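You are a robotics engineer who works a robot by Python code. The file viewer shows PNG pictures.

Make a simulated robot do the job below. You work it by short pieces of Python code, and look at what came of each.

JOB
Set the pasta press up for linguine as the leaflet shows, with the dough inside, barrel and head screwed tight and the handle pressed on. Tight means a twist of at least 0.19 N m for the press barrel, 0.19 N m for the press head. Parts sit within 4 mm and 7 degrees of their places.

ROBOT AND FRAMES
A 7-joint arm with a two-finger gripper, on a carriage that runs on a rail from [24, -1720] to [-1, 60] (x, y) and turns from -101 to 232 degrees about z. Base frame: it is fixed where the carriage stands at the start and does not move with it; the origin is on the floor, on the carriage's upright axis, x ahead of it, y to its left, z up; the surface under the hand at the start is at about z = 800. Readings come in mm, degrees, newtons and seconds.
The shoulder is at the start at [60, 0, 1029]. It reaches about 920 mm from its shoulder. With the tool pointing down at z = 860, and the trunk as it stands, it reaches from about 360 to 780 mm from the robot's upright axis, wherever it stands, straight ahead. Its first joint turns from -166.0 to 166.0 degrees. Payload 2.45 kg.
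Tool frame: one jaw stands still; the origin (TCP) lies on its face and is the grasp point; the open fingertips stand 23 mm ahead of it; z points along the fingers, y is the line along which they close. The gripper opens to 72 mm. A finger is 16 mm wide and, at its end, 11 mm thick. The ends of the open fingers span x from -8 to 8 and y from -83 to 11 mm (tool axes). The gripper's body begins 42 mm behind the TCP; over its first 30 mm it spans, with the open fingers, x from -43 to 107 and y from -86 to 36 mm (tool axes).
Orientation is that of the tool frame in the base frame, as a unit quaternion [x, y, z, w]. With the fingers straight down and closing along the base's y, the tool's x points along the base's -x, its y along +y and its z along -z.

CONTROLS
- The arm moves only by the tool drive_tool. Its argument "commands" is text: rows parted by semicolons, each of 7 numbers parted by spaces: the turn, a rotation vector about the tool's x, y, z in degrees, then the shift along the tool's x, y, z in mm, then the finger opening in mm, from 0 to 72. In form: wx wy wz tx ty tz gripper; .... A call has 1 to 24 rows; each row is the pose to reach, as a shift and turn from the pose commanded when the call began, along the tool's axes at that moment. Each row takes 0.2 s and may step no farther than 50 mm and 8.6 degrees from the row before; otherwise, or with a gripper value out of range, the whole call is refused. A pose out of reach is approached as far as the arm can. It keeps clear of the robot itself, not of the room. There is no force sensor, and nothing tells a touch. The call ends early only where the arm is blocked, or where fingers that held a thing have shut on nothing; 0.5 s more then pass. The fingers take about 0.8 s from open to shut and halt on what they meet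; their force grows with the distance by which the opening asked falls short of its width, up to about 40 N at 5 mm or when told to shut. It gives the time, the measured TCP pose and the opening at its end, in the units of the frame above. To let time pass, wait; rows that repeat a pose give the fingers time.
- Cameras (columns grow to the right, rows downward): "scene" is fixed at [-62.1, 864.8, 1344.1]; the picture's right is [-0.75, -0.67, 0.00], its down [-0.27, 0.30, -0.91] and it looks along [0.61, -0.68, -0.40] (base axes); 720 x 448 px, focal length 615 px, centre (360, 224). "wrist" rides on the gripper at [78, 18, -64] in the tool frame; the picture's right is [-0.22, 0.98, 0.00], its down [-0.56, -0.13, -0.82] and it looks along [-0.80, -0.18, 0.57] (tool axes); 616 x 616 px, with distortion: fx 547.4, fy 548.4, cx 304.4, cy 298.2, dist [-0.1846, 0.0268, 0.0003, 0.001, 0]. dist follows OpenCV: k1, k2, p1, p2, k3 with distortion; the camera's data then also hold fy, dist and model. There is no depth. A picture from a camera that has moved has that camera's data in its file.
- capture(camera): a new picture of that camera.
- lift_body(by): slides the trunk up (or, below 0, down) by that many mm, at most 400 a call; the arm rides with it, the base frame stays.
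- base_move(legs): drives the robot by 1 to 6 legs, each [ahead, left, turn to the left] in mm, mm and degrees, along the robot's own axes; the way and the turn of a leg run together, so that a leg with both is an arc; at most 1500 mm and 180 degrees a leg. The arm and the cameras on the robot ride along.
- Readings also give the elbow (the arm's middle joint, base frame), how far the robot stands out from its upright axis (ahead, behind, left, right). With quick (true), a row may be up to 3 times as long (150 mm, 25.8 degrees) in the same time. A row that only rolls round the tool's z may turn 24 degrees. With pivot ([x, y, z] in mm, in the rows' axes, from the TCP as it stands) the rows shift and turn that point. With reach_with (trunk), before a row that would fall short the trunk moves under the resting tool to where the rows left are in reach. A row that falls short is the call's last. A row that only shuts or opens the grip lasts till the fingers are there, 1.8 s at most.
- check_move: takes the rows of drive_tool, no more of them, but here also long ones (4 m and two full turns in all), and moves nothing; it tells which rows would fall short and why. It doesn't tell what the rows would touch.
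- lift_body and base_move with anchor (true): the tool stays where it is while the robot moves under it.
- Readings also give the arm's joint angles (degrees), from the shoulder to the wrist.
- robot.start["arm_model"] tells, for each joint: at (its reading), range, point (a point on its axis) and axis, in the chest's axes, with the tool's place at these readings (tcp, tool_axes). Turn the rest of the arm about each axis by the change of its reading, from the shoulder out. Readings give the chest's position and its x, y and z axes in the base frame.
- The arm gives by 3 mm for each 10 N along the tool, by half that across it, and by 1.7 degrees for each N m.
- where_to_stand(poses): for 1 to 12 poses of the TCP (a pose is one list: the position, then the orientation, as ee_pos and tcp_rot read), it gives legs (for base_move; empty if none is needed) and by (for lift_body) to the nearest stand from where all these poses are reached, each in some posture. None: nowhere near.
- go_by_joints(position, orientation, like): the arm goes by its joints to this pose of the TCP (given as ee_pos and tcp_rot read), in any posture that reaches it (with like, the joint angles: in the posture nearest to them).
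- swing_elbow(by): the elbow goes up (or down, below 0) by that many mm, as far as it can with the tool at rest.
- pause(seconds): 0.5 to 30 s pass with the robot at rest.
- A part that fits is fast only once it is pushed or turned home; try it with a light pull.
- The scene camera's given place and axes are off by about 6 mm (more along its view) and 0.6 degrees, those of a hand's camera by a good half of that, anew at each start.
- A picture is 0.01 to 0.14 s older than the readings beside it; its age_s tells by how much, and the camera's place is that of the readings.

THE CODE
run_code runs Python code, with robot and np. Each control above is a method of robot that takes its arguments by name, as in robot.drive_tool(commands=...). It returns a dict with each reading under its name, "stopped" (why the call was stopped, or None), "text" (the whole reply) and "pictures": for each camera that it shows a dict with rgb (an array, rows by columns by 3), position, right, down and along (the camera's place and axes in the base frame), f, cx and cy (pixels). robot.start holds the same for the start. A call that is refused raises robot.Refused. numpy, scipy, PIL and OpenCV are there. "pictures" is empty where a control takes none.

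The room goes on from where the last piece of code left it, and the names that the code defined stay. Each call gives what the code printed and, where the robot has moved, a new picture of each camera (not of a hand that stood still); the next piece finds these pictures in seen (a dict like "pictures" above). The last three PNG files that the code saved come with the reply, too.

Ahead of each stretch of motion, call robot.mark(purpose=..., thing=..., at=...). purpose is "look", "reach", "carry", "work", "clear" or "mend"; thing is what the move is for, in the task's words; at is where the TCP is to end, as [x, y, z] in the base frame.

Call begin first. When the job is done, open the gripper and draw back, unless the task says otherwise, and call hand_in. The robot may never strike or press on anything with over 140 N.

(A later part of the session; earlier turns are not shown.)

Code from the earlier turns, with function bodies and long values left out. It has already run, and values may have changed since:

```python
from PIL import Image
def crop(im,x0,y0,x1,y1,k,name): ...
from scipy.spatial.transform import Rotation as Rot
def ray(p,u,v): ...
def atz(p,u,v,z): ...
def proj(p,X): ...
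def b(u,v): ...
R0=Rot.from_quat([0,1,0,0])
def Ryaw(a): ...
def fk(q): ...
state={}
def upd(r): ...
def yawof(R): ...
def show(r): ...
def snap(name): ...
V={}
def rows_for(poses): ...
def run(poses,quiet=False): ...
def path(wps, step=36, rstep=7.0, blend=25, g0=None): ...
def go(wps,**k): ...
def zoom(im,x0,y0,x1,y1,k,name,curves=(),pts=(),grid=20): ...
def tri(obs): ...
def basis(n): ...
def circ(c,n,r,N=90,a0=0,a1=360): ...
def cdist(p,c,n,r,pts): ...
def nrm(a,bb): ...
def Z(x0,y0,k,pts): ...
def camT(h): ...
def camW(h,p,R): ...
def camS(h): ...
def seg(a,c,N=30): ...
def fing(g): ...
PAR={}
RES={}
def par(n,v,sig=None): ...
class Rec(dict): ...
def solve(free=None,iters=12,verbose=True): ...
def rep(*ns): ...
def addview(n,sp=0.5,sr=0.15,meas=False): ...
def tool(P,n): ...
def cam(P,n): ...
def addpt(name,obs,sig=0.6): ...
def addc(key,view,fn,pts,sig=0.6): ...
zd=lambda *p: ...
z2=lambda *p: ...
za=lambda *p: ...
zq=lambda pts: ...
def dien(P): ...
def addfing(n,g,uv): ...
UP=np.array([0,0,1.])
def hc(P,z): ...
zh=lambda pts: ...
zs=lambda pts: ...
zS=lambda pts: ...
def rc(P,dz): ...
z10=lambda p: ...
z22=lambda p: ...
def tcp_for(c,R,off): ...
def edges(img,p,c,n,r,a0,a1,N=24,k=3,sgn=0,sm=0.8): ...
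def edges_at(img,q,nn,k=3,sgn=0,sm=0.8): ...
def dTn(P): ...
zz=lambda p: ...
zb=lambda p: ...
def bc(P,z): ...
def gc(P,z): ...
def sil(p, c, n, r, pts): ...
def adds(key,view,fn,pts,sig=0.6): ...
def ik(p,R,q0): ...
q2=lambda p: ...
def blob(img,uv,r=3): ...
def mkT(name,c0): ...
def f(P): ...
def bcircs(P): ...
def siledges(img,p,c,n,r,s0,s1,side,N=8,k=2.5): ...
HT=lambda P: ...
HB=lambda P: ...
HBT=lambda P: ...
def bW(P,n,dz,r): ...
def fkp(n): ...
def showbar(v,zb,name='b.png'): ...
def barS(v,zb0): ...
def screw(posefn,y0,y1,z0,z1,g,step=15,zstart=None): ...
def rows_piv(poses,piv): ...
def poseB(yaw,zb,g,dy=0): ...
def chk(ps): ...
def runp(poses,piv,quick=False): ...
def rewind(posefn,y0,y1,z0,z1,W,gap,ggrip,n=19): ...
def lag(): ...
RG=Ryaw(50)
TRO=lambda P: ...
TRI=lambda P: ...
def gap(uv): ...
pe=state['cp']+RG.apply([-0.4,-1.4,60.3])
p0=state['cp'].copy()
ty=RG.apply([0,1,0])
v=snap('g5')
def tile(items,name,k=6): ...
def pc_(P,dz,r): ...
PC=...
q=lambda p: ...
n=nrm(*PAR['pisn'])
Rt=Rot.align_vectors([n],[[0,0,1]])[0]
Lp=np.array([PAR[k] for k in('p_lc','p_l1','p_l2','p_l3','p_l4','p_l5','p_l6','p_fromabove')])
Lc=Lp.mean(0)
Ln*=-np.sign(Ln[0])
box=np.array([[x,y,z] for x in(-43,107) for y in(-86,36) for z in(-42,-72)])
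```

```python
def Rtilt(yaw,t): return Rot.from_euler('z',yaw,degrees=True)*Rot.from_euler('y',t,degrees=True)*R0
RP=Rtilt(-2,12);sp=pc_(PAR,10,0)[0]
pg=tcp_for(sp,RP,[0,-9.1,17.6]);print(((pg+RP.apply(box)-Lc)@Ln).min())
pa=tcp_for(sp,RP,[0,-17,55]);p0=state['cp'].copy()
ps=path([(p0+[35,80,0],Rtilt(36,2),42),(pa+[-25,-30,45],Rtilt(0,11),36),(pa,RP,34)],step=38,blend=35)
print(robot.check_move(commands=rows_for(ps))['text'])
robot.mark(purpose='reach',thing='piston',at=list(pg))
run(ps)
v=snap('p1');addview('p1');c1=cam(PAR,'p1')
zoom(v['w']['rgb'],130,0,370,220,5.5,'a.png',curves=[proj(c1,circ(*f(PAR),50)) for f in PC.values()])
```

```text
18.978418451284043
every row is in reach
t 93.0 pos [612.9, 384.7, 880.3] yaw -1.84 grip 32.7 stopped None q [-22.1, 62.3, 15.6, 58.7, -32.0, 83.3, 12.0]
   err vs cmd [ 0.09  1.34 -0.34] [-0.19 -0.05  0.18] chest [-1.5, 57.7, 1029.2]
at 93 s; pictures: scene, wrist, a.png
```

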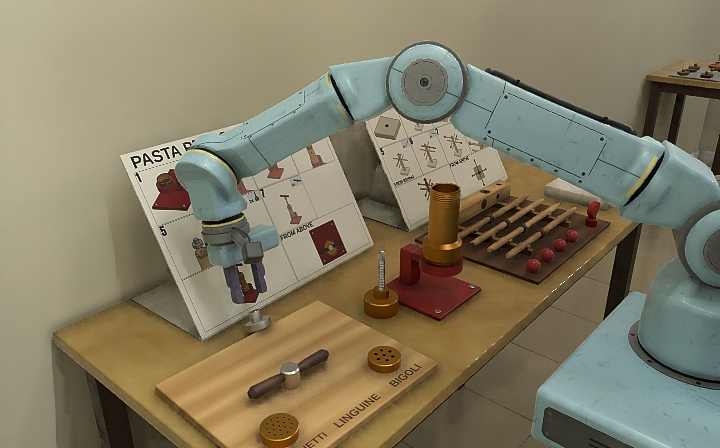

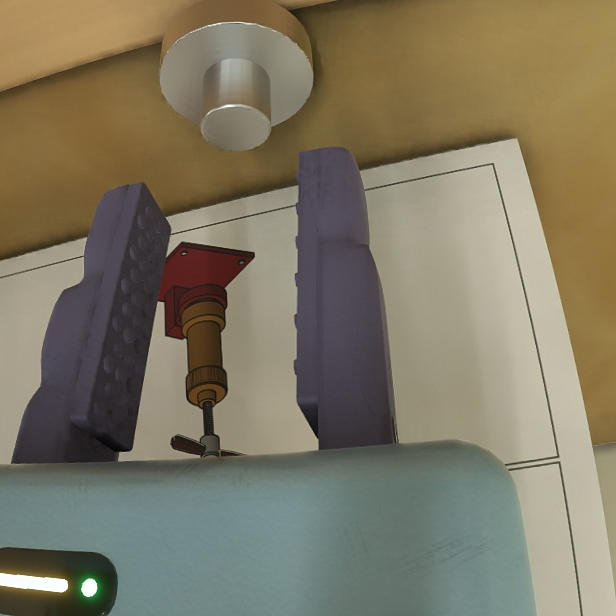

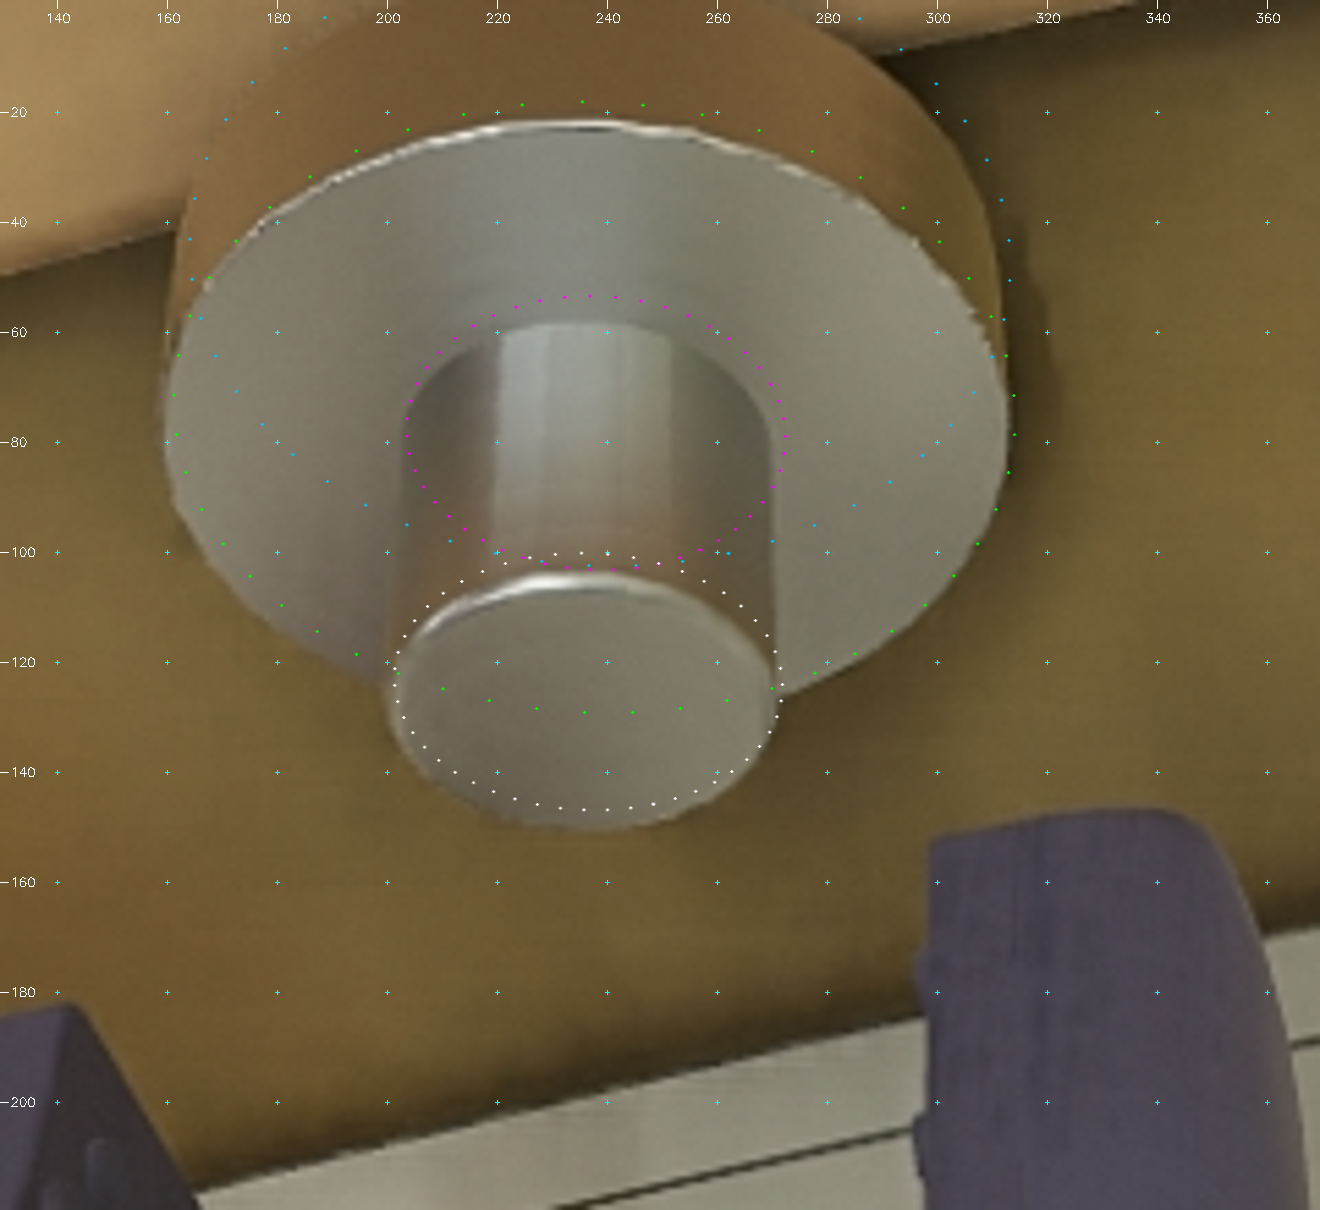

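```python
q=lambda p:Z(130,0,5.5,p)
addc('pdt','p1',PC['dt'],q([(164,430),(200,295),(300,195),(430,142),(580,125),(740,150),(880,220),(975,320),(1009,430),(980,540),(900,630),(810,683),(340,667),(250,608),(190,535)]))
addc('pst','p1',PC['st'],q([(389,700),(420,632),(490,592),(575,578),(660,590),(740,638),(778,705),(750,775),(680,818),(590,830),(500,815),(425,770)]))
addc('psb','p1',PC['sb'],q([(410,400),(460,350),(520,327),(580,320),(650,330),(715,362),(760,410)]))
addc('pdb','p1',PC['db'],q([(830,25),(890,70),(945,130),(985,215)]),1.0)
addpt('lc',dict(p1=(493.3,164)));addpt('l1',dict(p1=(182,242)),1)
solve();rep('pis','pisn','pg','v_p1')
p,R=tool(PAR,'p1');rel=R.inv().apply(pc_(PAR,10,0)[0]-p);nT=R.inv().apply(nrm(*PAR['pisn']));print(rel,np.degrees(np.arcsin(nT[:2])))
sp=state['cp']+RP.apply(rel)
RP2=RP*Rot.from_euler('x',np.arctan2(nT[1],-nT[2]));print(RP2.inv().apply(RP.apply(nT))*100)
pb=tcp_for(sp,RP2,[0,-13,17.6]);pc=tcp_for(sp,RP2,[0,-9.0,17.6])
robot.mark(purpose='reach',thing='piston',at=list(pc))
run(path([(pb,RP2,28)],step=15)+[((pb+pc)/2,RP2,23.5),(pc,RP2,20),(pc,RP2,13)])
v=snap('p2');addview('p2');c1=cam(PAR,'p2')
zoom(v['w']['rgb'],140,40,380,300,5,'a.png',curves=[proj(c1,circ(*f(PAR),50)) for f in PC.values()])
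```

```text
it 3 {'p_l5@S': 1.5, 'headside@d1': 1.1, 'headbot@d1': 1.5, 'bossb@d1': 1.6, 'rt@s2': 1.1, 'rb@s2': 1.1, 'dieTbot@T': 1.1, 'ro@d3': 1.4, 'si@d3': 1.2, 'p_screwB@d3': 1.0, 'tb@d4': 1.9, 'bro@b2': 1.8, 'bri@b2': 1.7, 'bTro@T': 1.2, 'bTc1@T': 2.0, 'hb@d4': 1.6, 'pdt@d2': 1.0, 'tro@g5': 1.7}
pis [596.85 366.71 817.78] +- [0.4  0.32 0.51]
pisn [24.88 -0.8 ] +- [0.27 0.25]
pg [20.58 10.86  9.09 15.78] +- [0.08 0.2  0.05 0.09]
v_p1 [-0.52  0.32 -0.29  0.08 -0.   -0.01] +- [0.35 0.35 0.37 0.14 0.14 0.13]
[ -0.65 -17.9   54.44] [-12.9    0.12]
[-22.33   0.   -97.47]
t 95.5 pos [604.8, 374.3, 843.3] yaw -1.84 grip 16.9 stopped None q [-21.2, 63.6, 15.6, 62.9, -30.3, 76.6, 14.2]
   err vs cmd [-0.68 -0.45 -1.15] [-0.08 -0.18  0.15] chest [-1.6, 57.6, 1029.2]
at 96 s; pictures: scene, wrist, a.png
```

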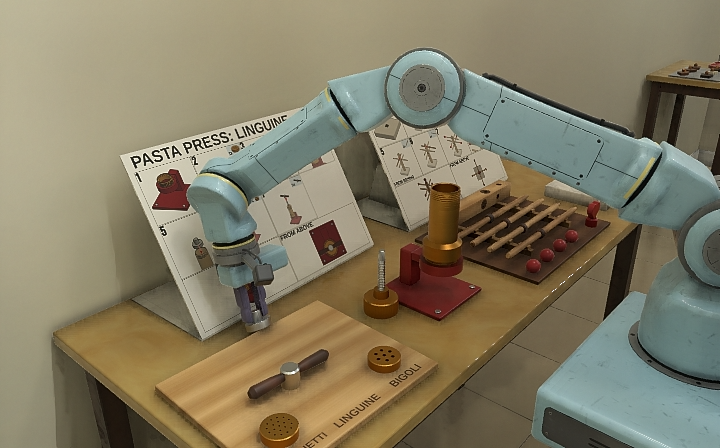

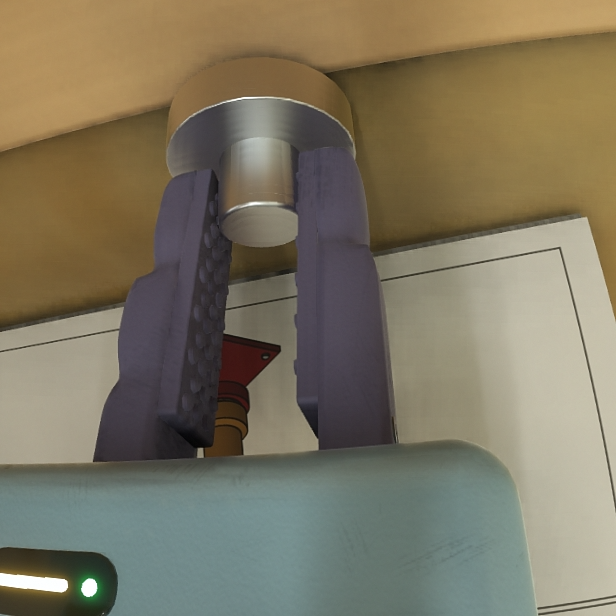

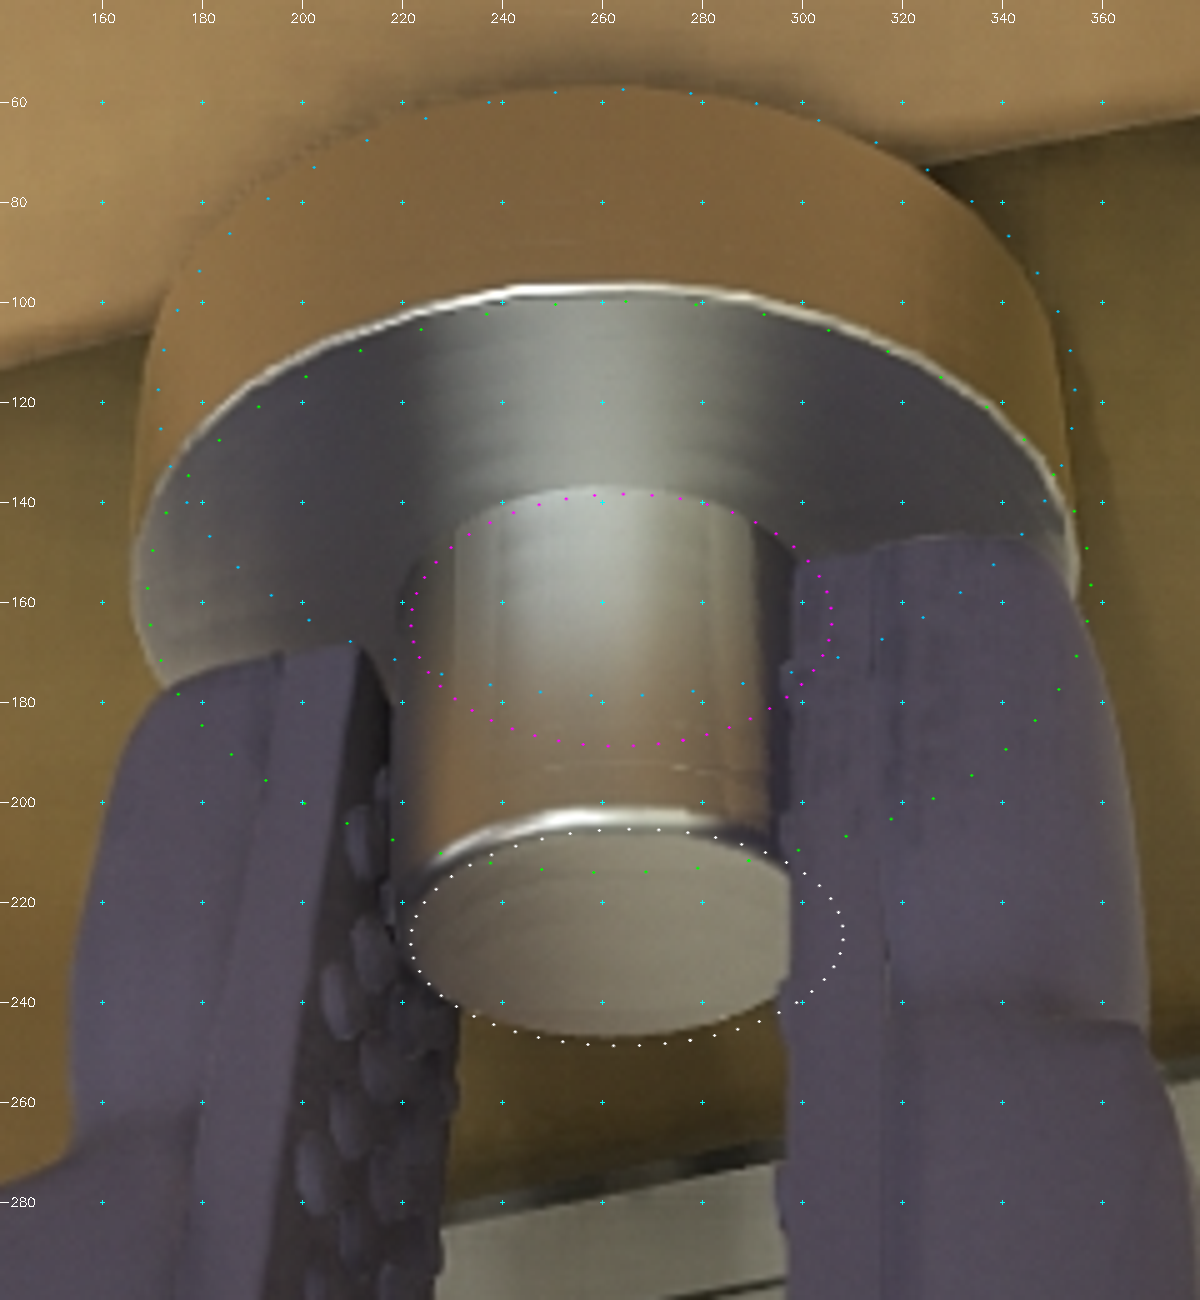

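```python
q=lambda p:Z(140,40,5,p)
pT=mkT('pT',[2,-9,27]);par('pTn',[12.9,0],3)
PT=dict(dt=lambda P:pT(P,0,P['pg'][0]-0.3),db=lambda P:pT(P,P['pg'][1],P['pg'][0]),sb=lambda P:pT(P,0,P['pg'][2]),st=lambda P:pT(P,-P['pg'][3],P['pg'][2]-0.3))
addc('pTdt','T',PT['dt'],q([(148,665),(131,590),(155,500),(230,405),(340,337),(470,297),(620,286),(770,302),(910,355),(1020,435),(1075,525)]))
addc('pTst','T',PT['st'],q([(410,900),(460,855),(540,826),(620,819),(710,829),(430,985),(510,1023),(610,1036),(710,1024),(770,995)]))
addc('pTsb','T',PT['sb'],q([(470,525),(530,497),(610,485),(690,495),(745,522)]))
addc('pTdb','T',PT['db'],q([(480,97),(610,85),(740,96),(860,137),(960,200),(1030,280)]),0.8)
def f(P):
    p,R=tool(P,'p2');return np.r_[(p+R.apply(P['pT'])-P['pis'])/[0.3,0.7,0.3],(R.apply(nrm(*P['pTn']))+nrm(*P['pisn']))/0.01]
RES['pis_same']=f
addpt('lc',dict(p2=(560.5,248)),0.8)
solve();rep('pT','pTn','pg','btop','brim')
nP=nrm(*PAR['pTn']);RI=Ryaw(-2)*Rot.align_vectors([[0,0,1]],[nP])[0];offP=PT['db'](PAR)[0];print(offP,RI.apply(nP))
ph=tcp_for(PAR['btop']+[0,0,14],RI,offP);p0=state['cp'].copy()
ps=path([(p0+[-4,-6,75],Rtilt(-2,9),13),([500,220,1056],Rtilt(-2,-7),13),(ph+[8,20,8],RI,13),(ph,RI,13)],step=36,blend=45)
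print(robot.check_move(commands=rows_for(ps))['text'])
robot.mark(purpose='carry',thing='piston',at=list(ph-[0,0,27]))
run(ps)
v=snap('p3');addview('p3');c1=cam(PAR,'p3');ct=cam(PAR,'T')
zoom(v['w']['rgb'],140,0,380,260,5,'a.png',curves=[proj(ct,circ(*f(PAR),50)) for f in PT.values()]+[proj(c1,circ(*f(PAR),50)) for f in(TRO,TRI)])
```

```text
it 5 {'p_l5@S': 1.5, 'headside@d1': 1.1, 'headbot@d1': 1.5, 'bossb@d1': 1.6, 'rt@s2': 1.1, 'rb@s2': 1.1, 'dieTbot@T': 1.1, 'ro@d3': 1.4, 'si@d3': 1.2, 'p_screwB@d3': 1.0, 'tb@d4': 1.9, 'bro@b2': 1.8, 'bri@b2': 1.7, 'bTro@T': 1.2, 'bTc1@T': 2.0, 'hb@d4': 1.6, 'pdt@d2': 1.0, 'tro@g5': 1.7, 'pst@p1': 1.0, 'pTsb@T': 1.2}
pT [ 2.83 -8.63 27.73] +- [0.33 0.23 0.44]
pTn [12.57 -0.43] +- [0.29 0.27]
pg [20.65 10.57  9.   15.79] +- [0.07 0.11 0.05 0.07]
btop [444.36  96.39 997.93] +- [0.33 0.28 0.48]
brim [23.42 21.85] +- [0.07 0.07]
[ 5.13 -8.71 38.04] [ 0.  0. -1.]
every row is in reach
t 98.8 pos [442.8, 107.1, 1050.6] yaw -1.84 grip 16.9 stopped None q [4.7, 7.3, 13.9, 127.1, -16.8, 38.9, 6.0]
   err vs cmd [1.42 2.17 0.36] [0.01 0.17 0.16] chest [-1.6, 57.7, 1028.8]
at 99 s; pictures: scene, wrist, a.png
```

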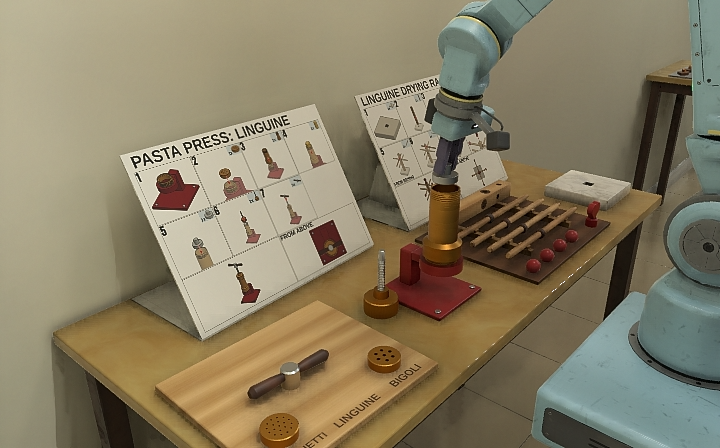

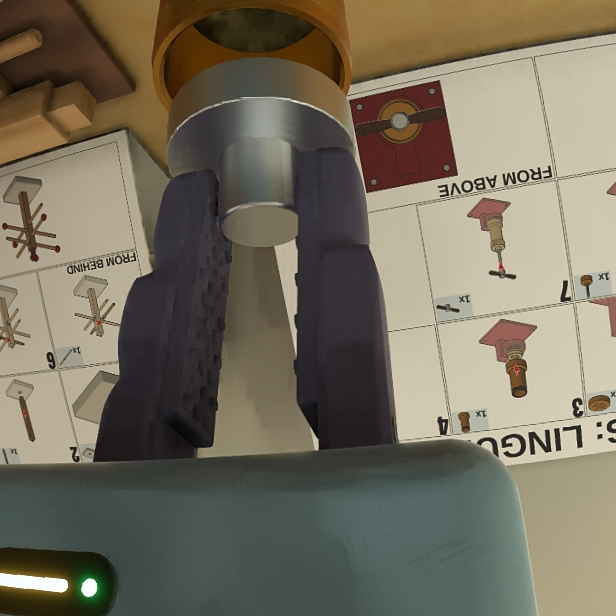

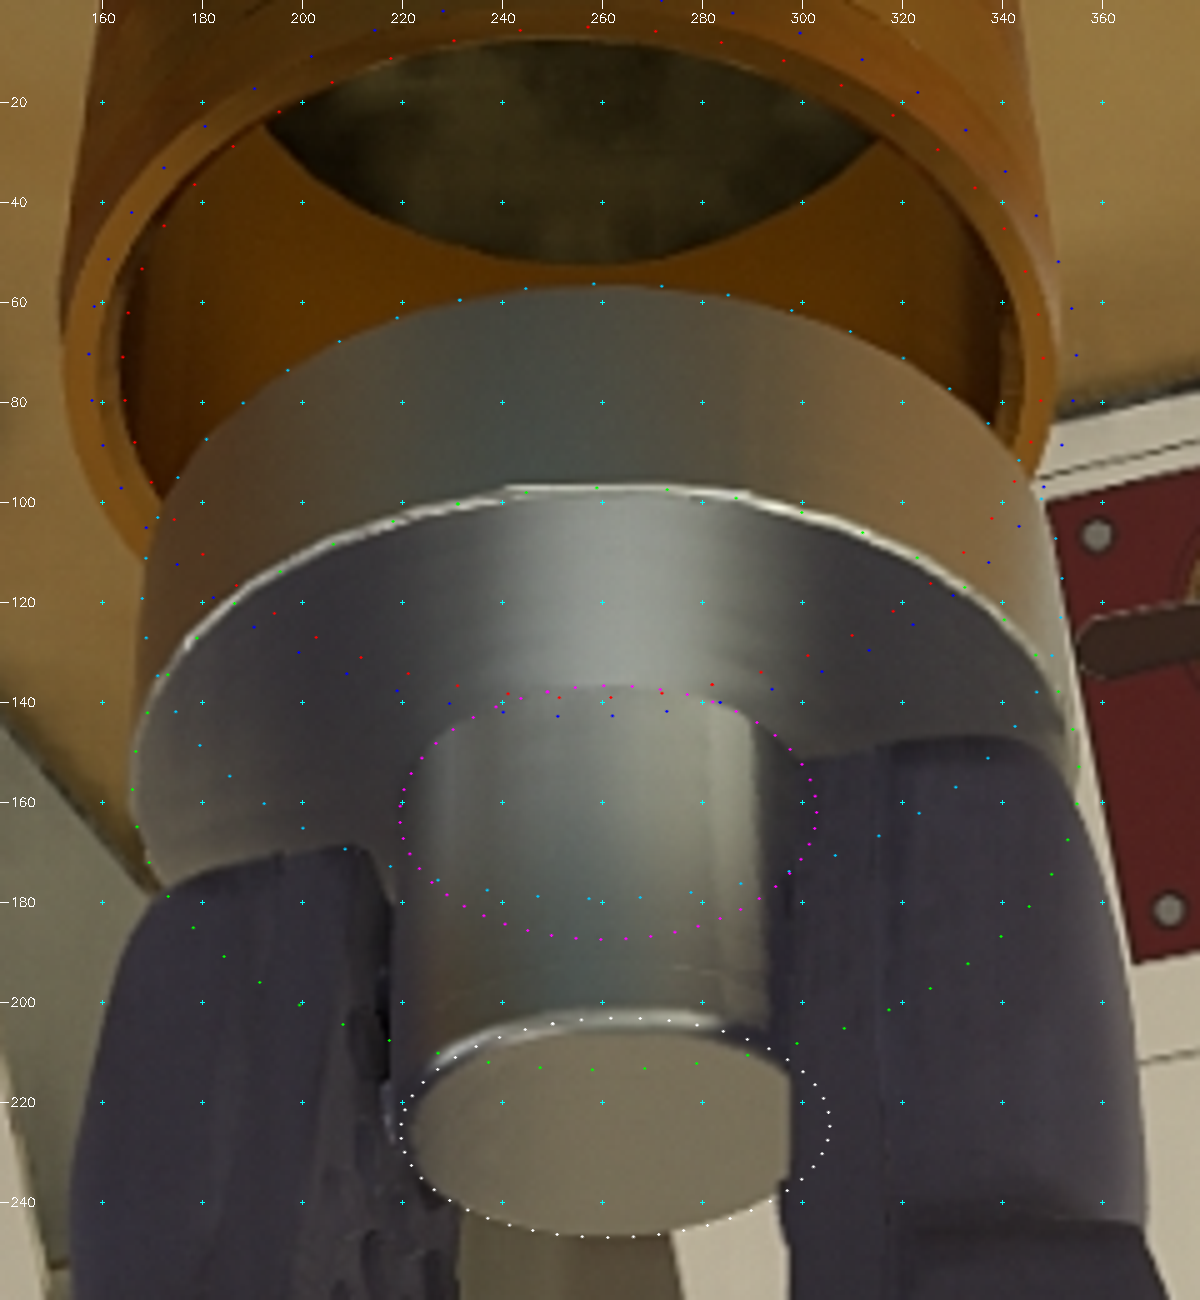

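```python
addview('p3',0.9,0.2);q=lambda p:Z(140,0,5,p)
addc('tro','p3',TRO,q([(125,540),(85,480),(63,380),(78,275),(140,180),(240,100),(350,45),(1040,465),(1057,385),(1040,285),(985,190),(900,112),(800,56)]))
addc('tri','p3',TRI,q([(98,360),(125,250),(190,172),(330,87),(440,52),(560,39),(680,49),(790,87),(950,192),(1005,275),(1025,370),(1016,440)]))
adds('tsil','p3',lambda P:(P['btop']-[0,0,20],UP,P['bg'][0]),q([(91,40),(78,140),(66,240),(1026,40),(1040,140)]))
addpt('fromabove',dict(p3=(400,120.5)),0.8)
solve();rep('v_p3','btop','brim','pg','pT','pTn')
p,R=tool(PAR,'p3');pbot=p+R.apply(PT['db'](PAR)[0]);d=PAR['btop']-pbot;print(d,R.apply(nrm(*PAR['pTn']))*57.3,p-state['cp'])
c1=cam(PAR,'p3');cs=cam(PAR,'S')
zoom(v['w']['rgb'],140,0,380,130,6,'a.png',curves=[proj(c1,circ(*f(PAR),70)) for f in(TRO,TRI)]+[proj(c1,circ(PAR['btop']-[0,0,1],UP,20.9,70))])
zoom(v['s']['rgb'],420,155,475,205,18,'b.png',curves=[proj(cs,circ(*TRO(PAR),30))]+[proj(cs,p+R.apply(circ(*PT[k](PAR),30))) for k in('dt','db')])
```

```text
it 7 {'p_l5@S': 1.5, 'headside@d1': 1.1, 'headbot@d1': 1.5, 'bossb@d1': 1.6, 'rt@s2': 1.1, 'rb@s2': 1.1, 'dieTbot@T': 1.1, 'ro@d3': 1.4, 'si@d3': 1.2, 'p_screwB@d3': 1.0, 'tb@d4': 1.9, 'bro@b2': 1.9, 'bri@b2': 1.7, 'bTro@T': 1.1, 'bTc1@T': 2.0, 'hb@d4': 1.6, 'pdt@d2': 1.0, 'tro@g5': 1.7, 'pst@p1': 1.0, 'pTsb@T': 1.2}
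v_p3 [ 0.46  0.79 -1.14 -0.04 -0.17 -0.04] +- [0.31 0.3  0.32 0.14 0.11 0.14]
btop [444.19  96.29 998.2 ] +- [0.32 0.27 0.47]
brim [23.38 21.85] +- [0.07 0.06]
pg [20.65 10.57  9.   15.79] +- [0.07 0.11 0.05 0.07]
pT [ 2.88 -8.61 27.71] +- [0.32 0.23 0.44]
pTn [12.55 -0.44] +- [0.29 0.27]
[ -1.09  -1.54 -12.72] [  0.13  -0.04 -57.3 ] [ 0.89  1.44 -1.03]
at 99 s; pictures: a.png, b.png
```

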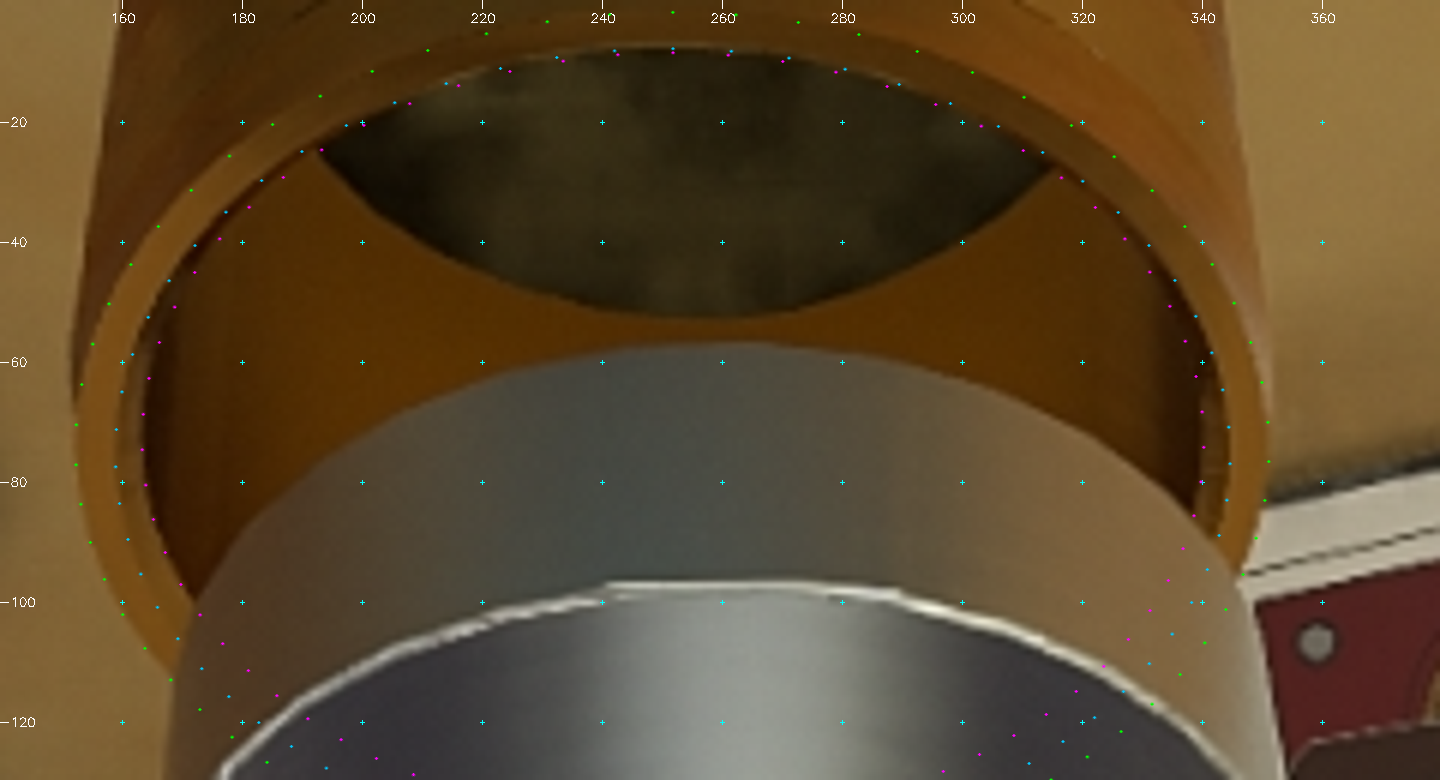

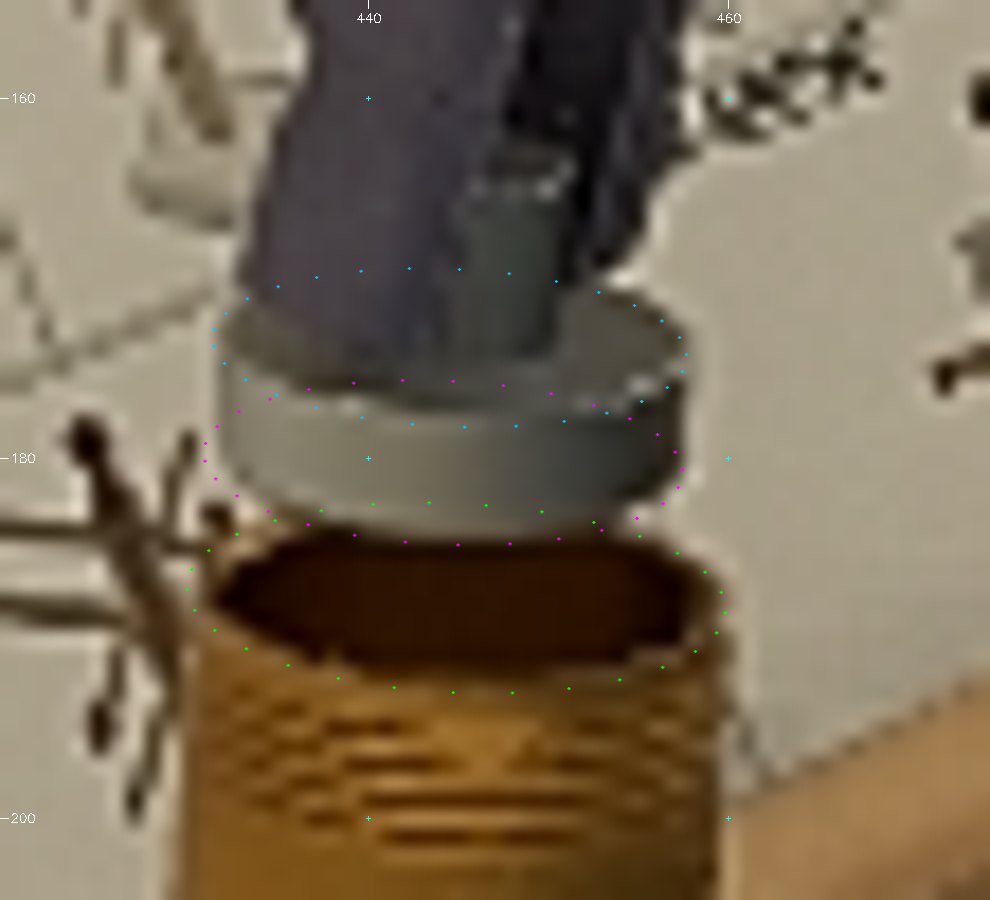

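```python
pe=state['cp']+[-0.8,-1.5,-25.7]
robot.mark(purpose='carry',thing='piston',at=list(pe))
run([(pe+[0,0,h],RI,13) for h in(22,17,14,11.5,8,4.5,1.5,0)])
v=snap('p4');addview('p4',0.9,0.2);c1=cam(PAR,'p4');ct=cam(PAR,'T');print(fkp('p4')-v['cp'],fkp('p3')-V['p3']['cp'])
zoom(v['w']['rgb'],120,20,400,280,4.5,'a.png',curves=[proj(ct,circ(*f(PAR),50)) for f in PT.values()]+[proj(c1,circ(*f(PAR),50)) for f in(TRO,TRI)])
```

```text
t 100.6 pos [441.4, 104.4, 1024.5] yaw -1.84 grip 16.9 stopped None q [4.2, 9.7, 13.2, 129.7, -16.9, 33.1, 9.1]
   err vs cmd [ 0.82  0.97 -0.04] [0.12 0.06 0.17] chest [-1.4, 57.8, 1028.8]
[ 0.35 -0.02  0.32] [0.88 0.66 0.25]
at 101 s; pictures: scene, wrist, a.png
```

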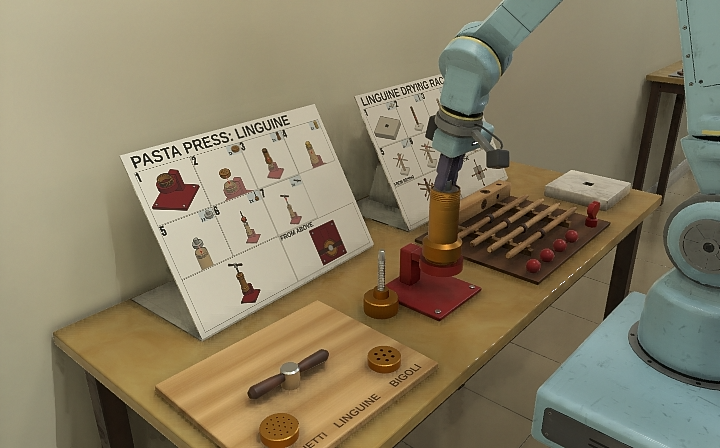

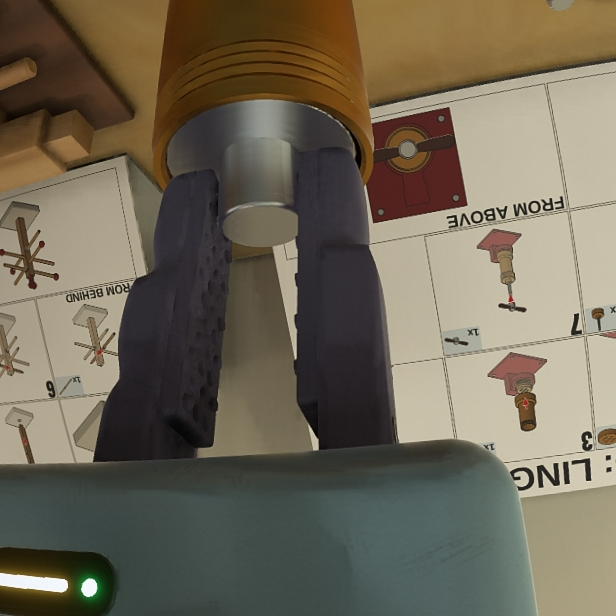

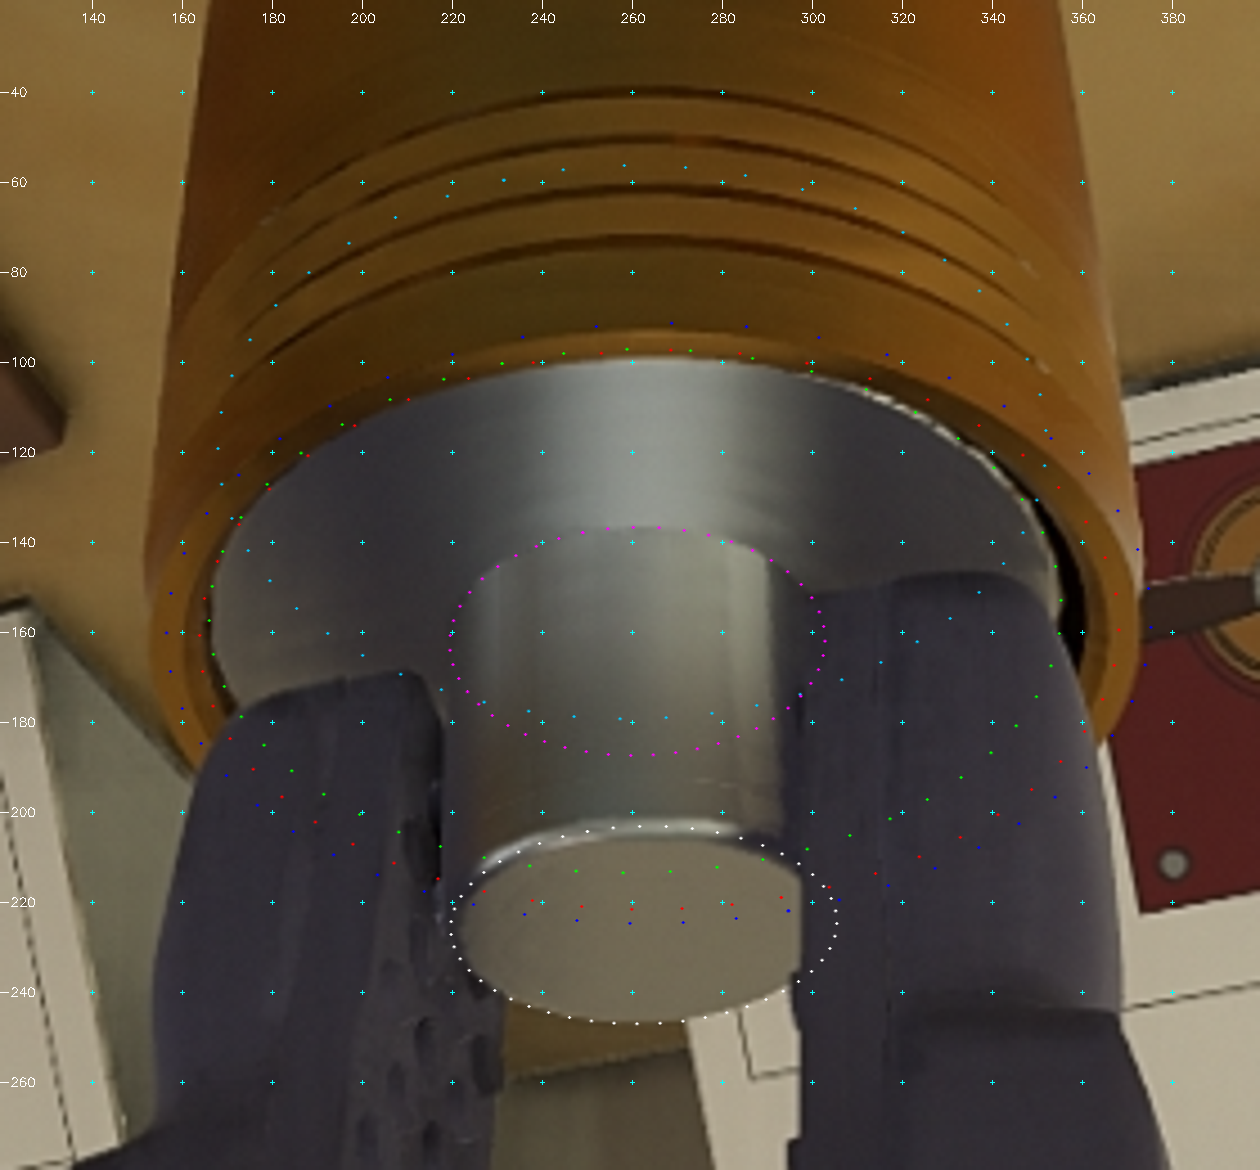

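```python
p0=state['cp'].copy();ty=RI.apply([0,1,0])
robot.mark(purpose='clear',thing='piston',at=list(p0+ty*3+[0,0,22]))
run([(p0+ty*1+[0,0,0.3],RI,20),(p0+ty*2.5+[0,0,1],RI,24),(p0+ty*3+[0,0,8],Rtilt(-1,-11),24),(p0+ty*3+[0,0,22],Rtilt(3,-7),28)])
v=snap('p5');addview('p5',0.9,0.2);c1=cam(PAR,'p5')
zoom(v['w']['rgb'],120,0,400,240,4.5,'a.png',curves=[proj(c1,circ(*f(PAR),50)) for f in(TRO,TRI)]+[proj(c1,circ(np.r_[PAR['btop'][:2],z_],UP,r_,40)) for z_,r_ in((984,9),(999.8,8.7),(984,20.3))])
```

```text
t 101.8 pos [441.1, 106.1, 1046.7] yaw 2.87 grip 27.8 stopped None q [5.9, 9.5, 15.0, 124.3, -16.8, 46.3, -2.8]
   err vs cmd [ 0.42 -0.33  0.13] [ 0.05  0.12 -0.13] chest [-1.6, 57.7, 1028.8]
at 102 s; pictures: scene, wrist, a.png
```

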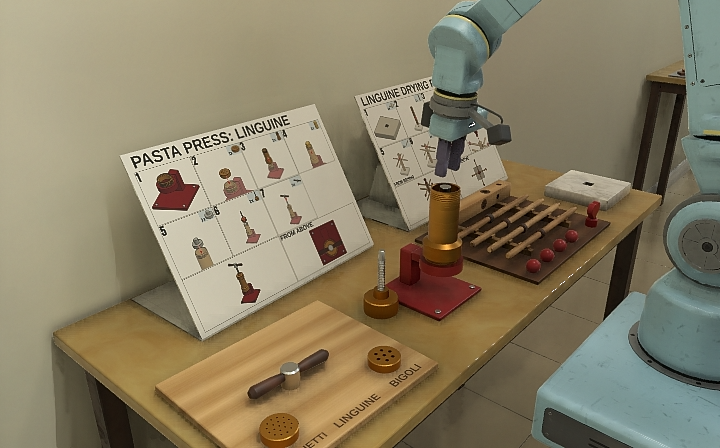

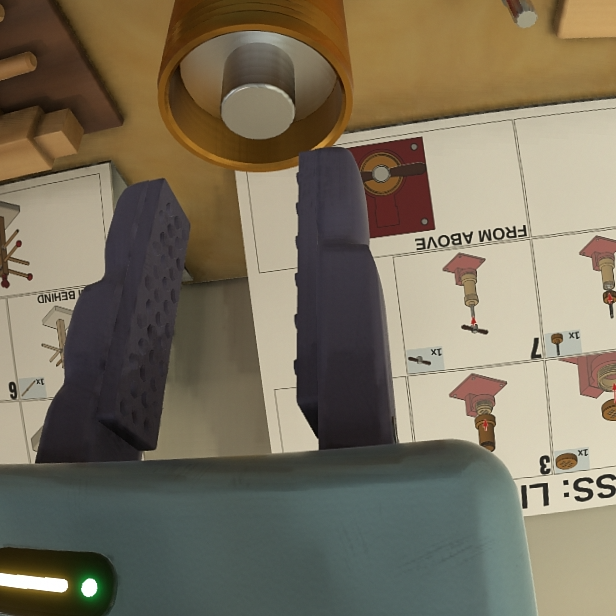

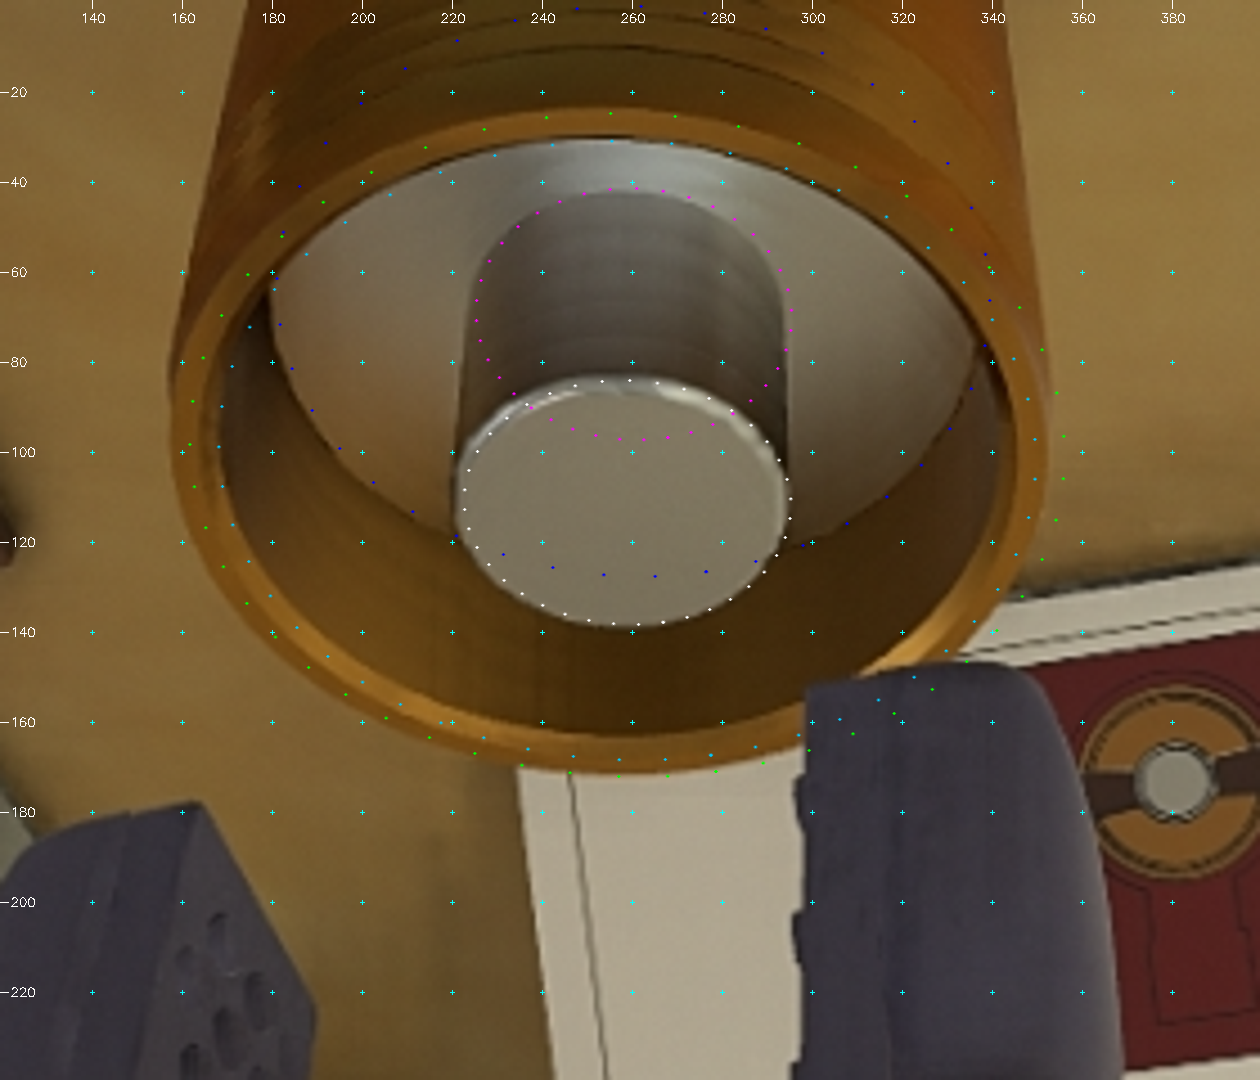

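```python
RH=Ryaw(180);st=hc(PAR,PAR['headg'][4]);print(st,PAR['headg'])
pa=tcp_for(st,RH,[0,-15,36]);pg=tcp_for(st,RH,[0,-6,-33])
ps=path([(np.r_[pa[:2]+[-18,-28],1038],Ryaw(90),30),(pa+[0,0,42],Ryaw(168),30),(pa,RH,30)],step=24,rstep=14,blend=20)
print(chk(ps),len(ps))
robot.mark(purpose='reach',thing='press head',at=list(pg))
runp(ps,[0,0,0],quick=True)
v=snap('h1');addview('h1',0.7,0.18);c1=cam(PAR,'h1')
par('spr',[6,5.4,18],[0.5,0.5,3])
HS=lambda P:(hc(P,P['headg'][4]),UP,P['spr'][1]-0.5)
zoom(v['w']['rgb'],130,0,400,220,5,'a.png',curves=[proj(c1,circ(*f(PAR),50)) for f in(HT,HB,HBT,HS)])
```

```text
[492.77 193.17 908.25] [ 28.46  25.51  12.18  14.32 108.81]
every row is in reach 15
t 105.3 pos [493.1, 177.1, 944.0] yaw -179.89 grip 27.8 stopped None q [17.5, 36.3, 44.9, 115.3, -50.5, 50.8, -143.5]
   err vs cmd [ 0.33 -1.07 -0.25] [0.11 0.23 0.11] chest [-1.6, 57.6, 1028.9]
at 105 s; pictures: scene, wrist, a.png
```

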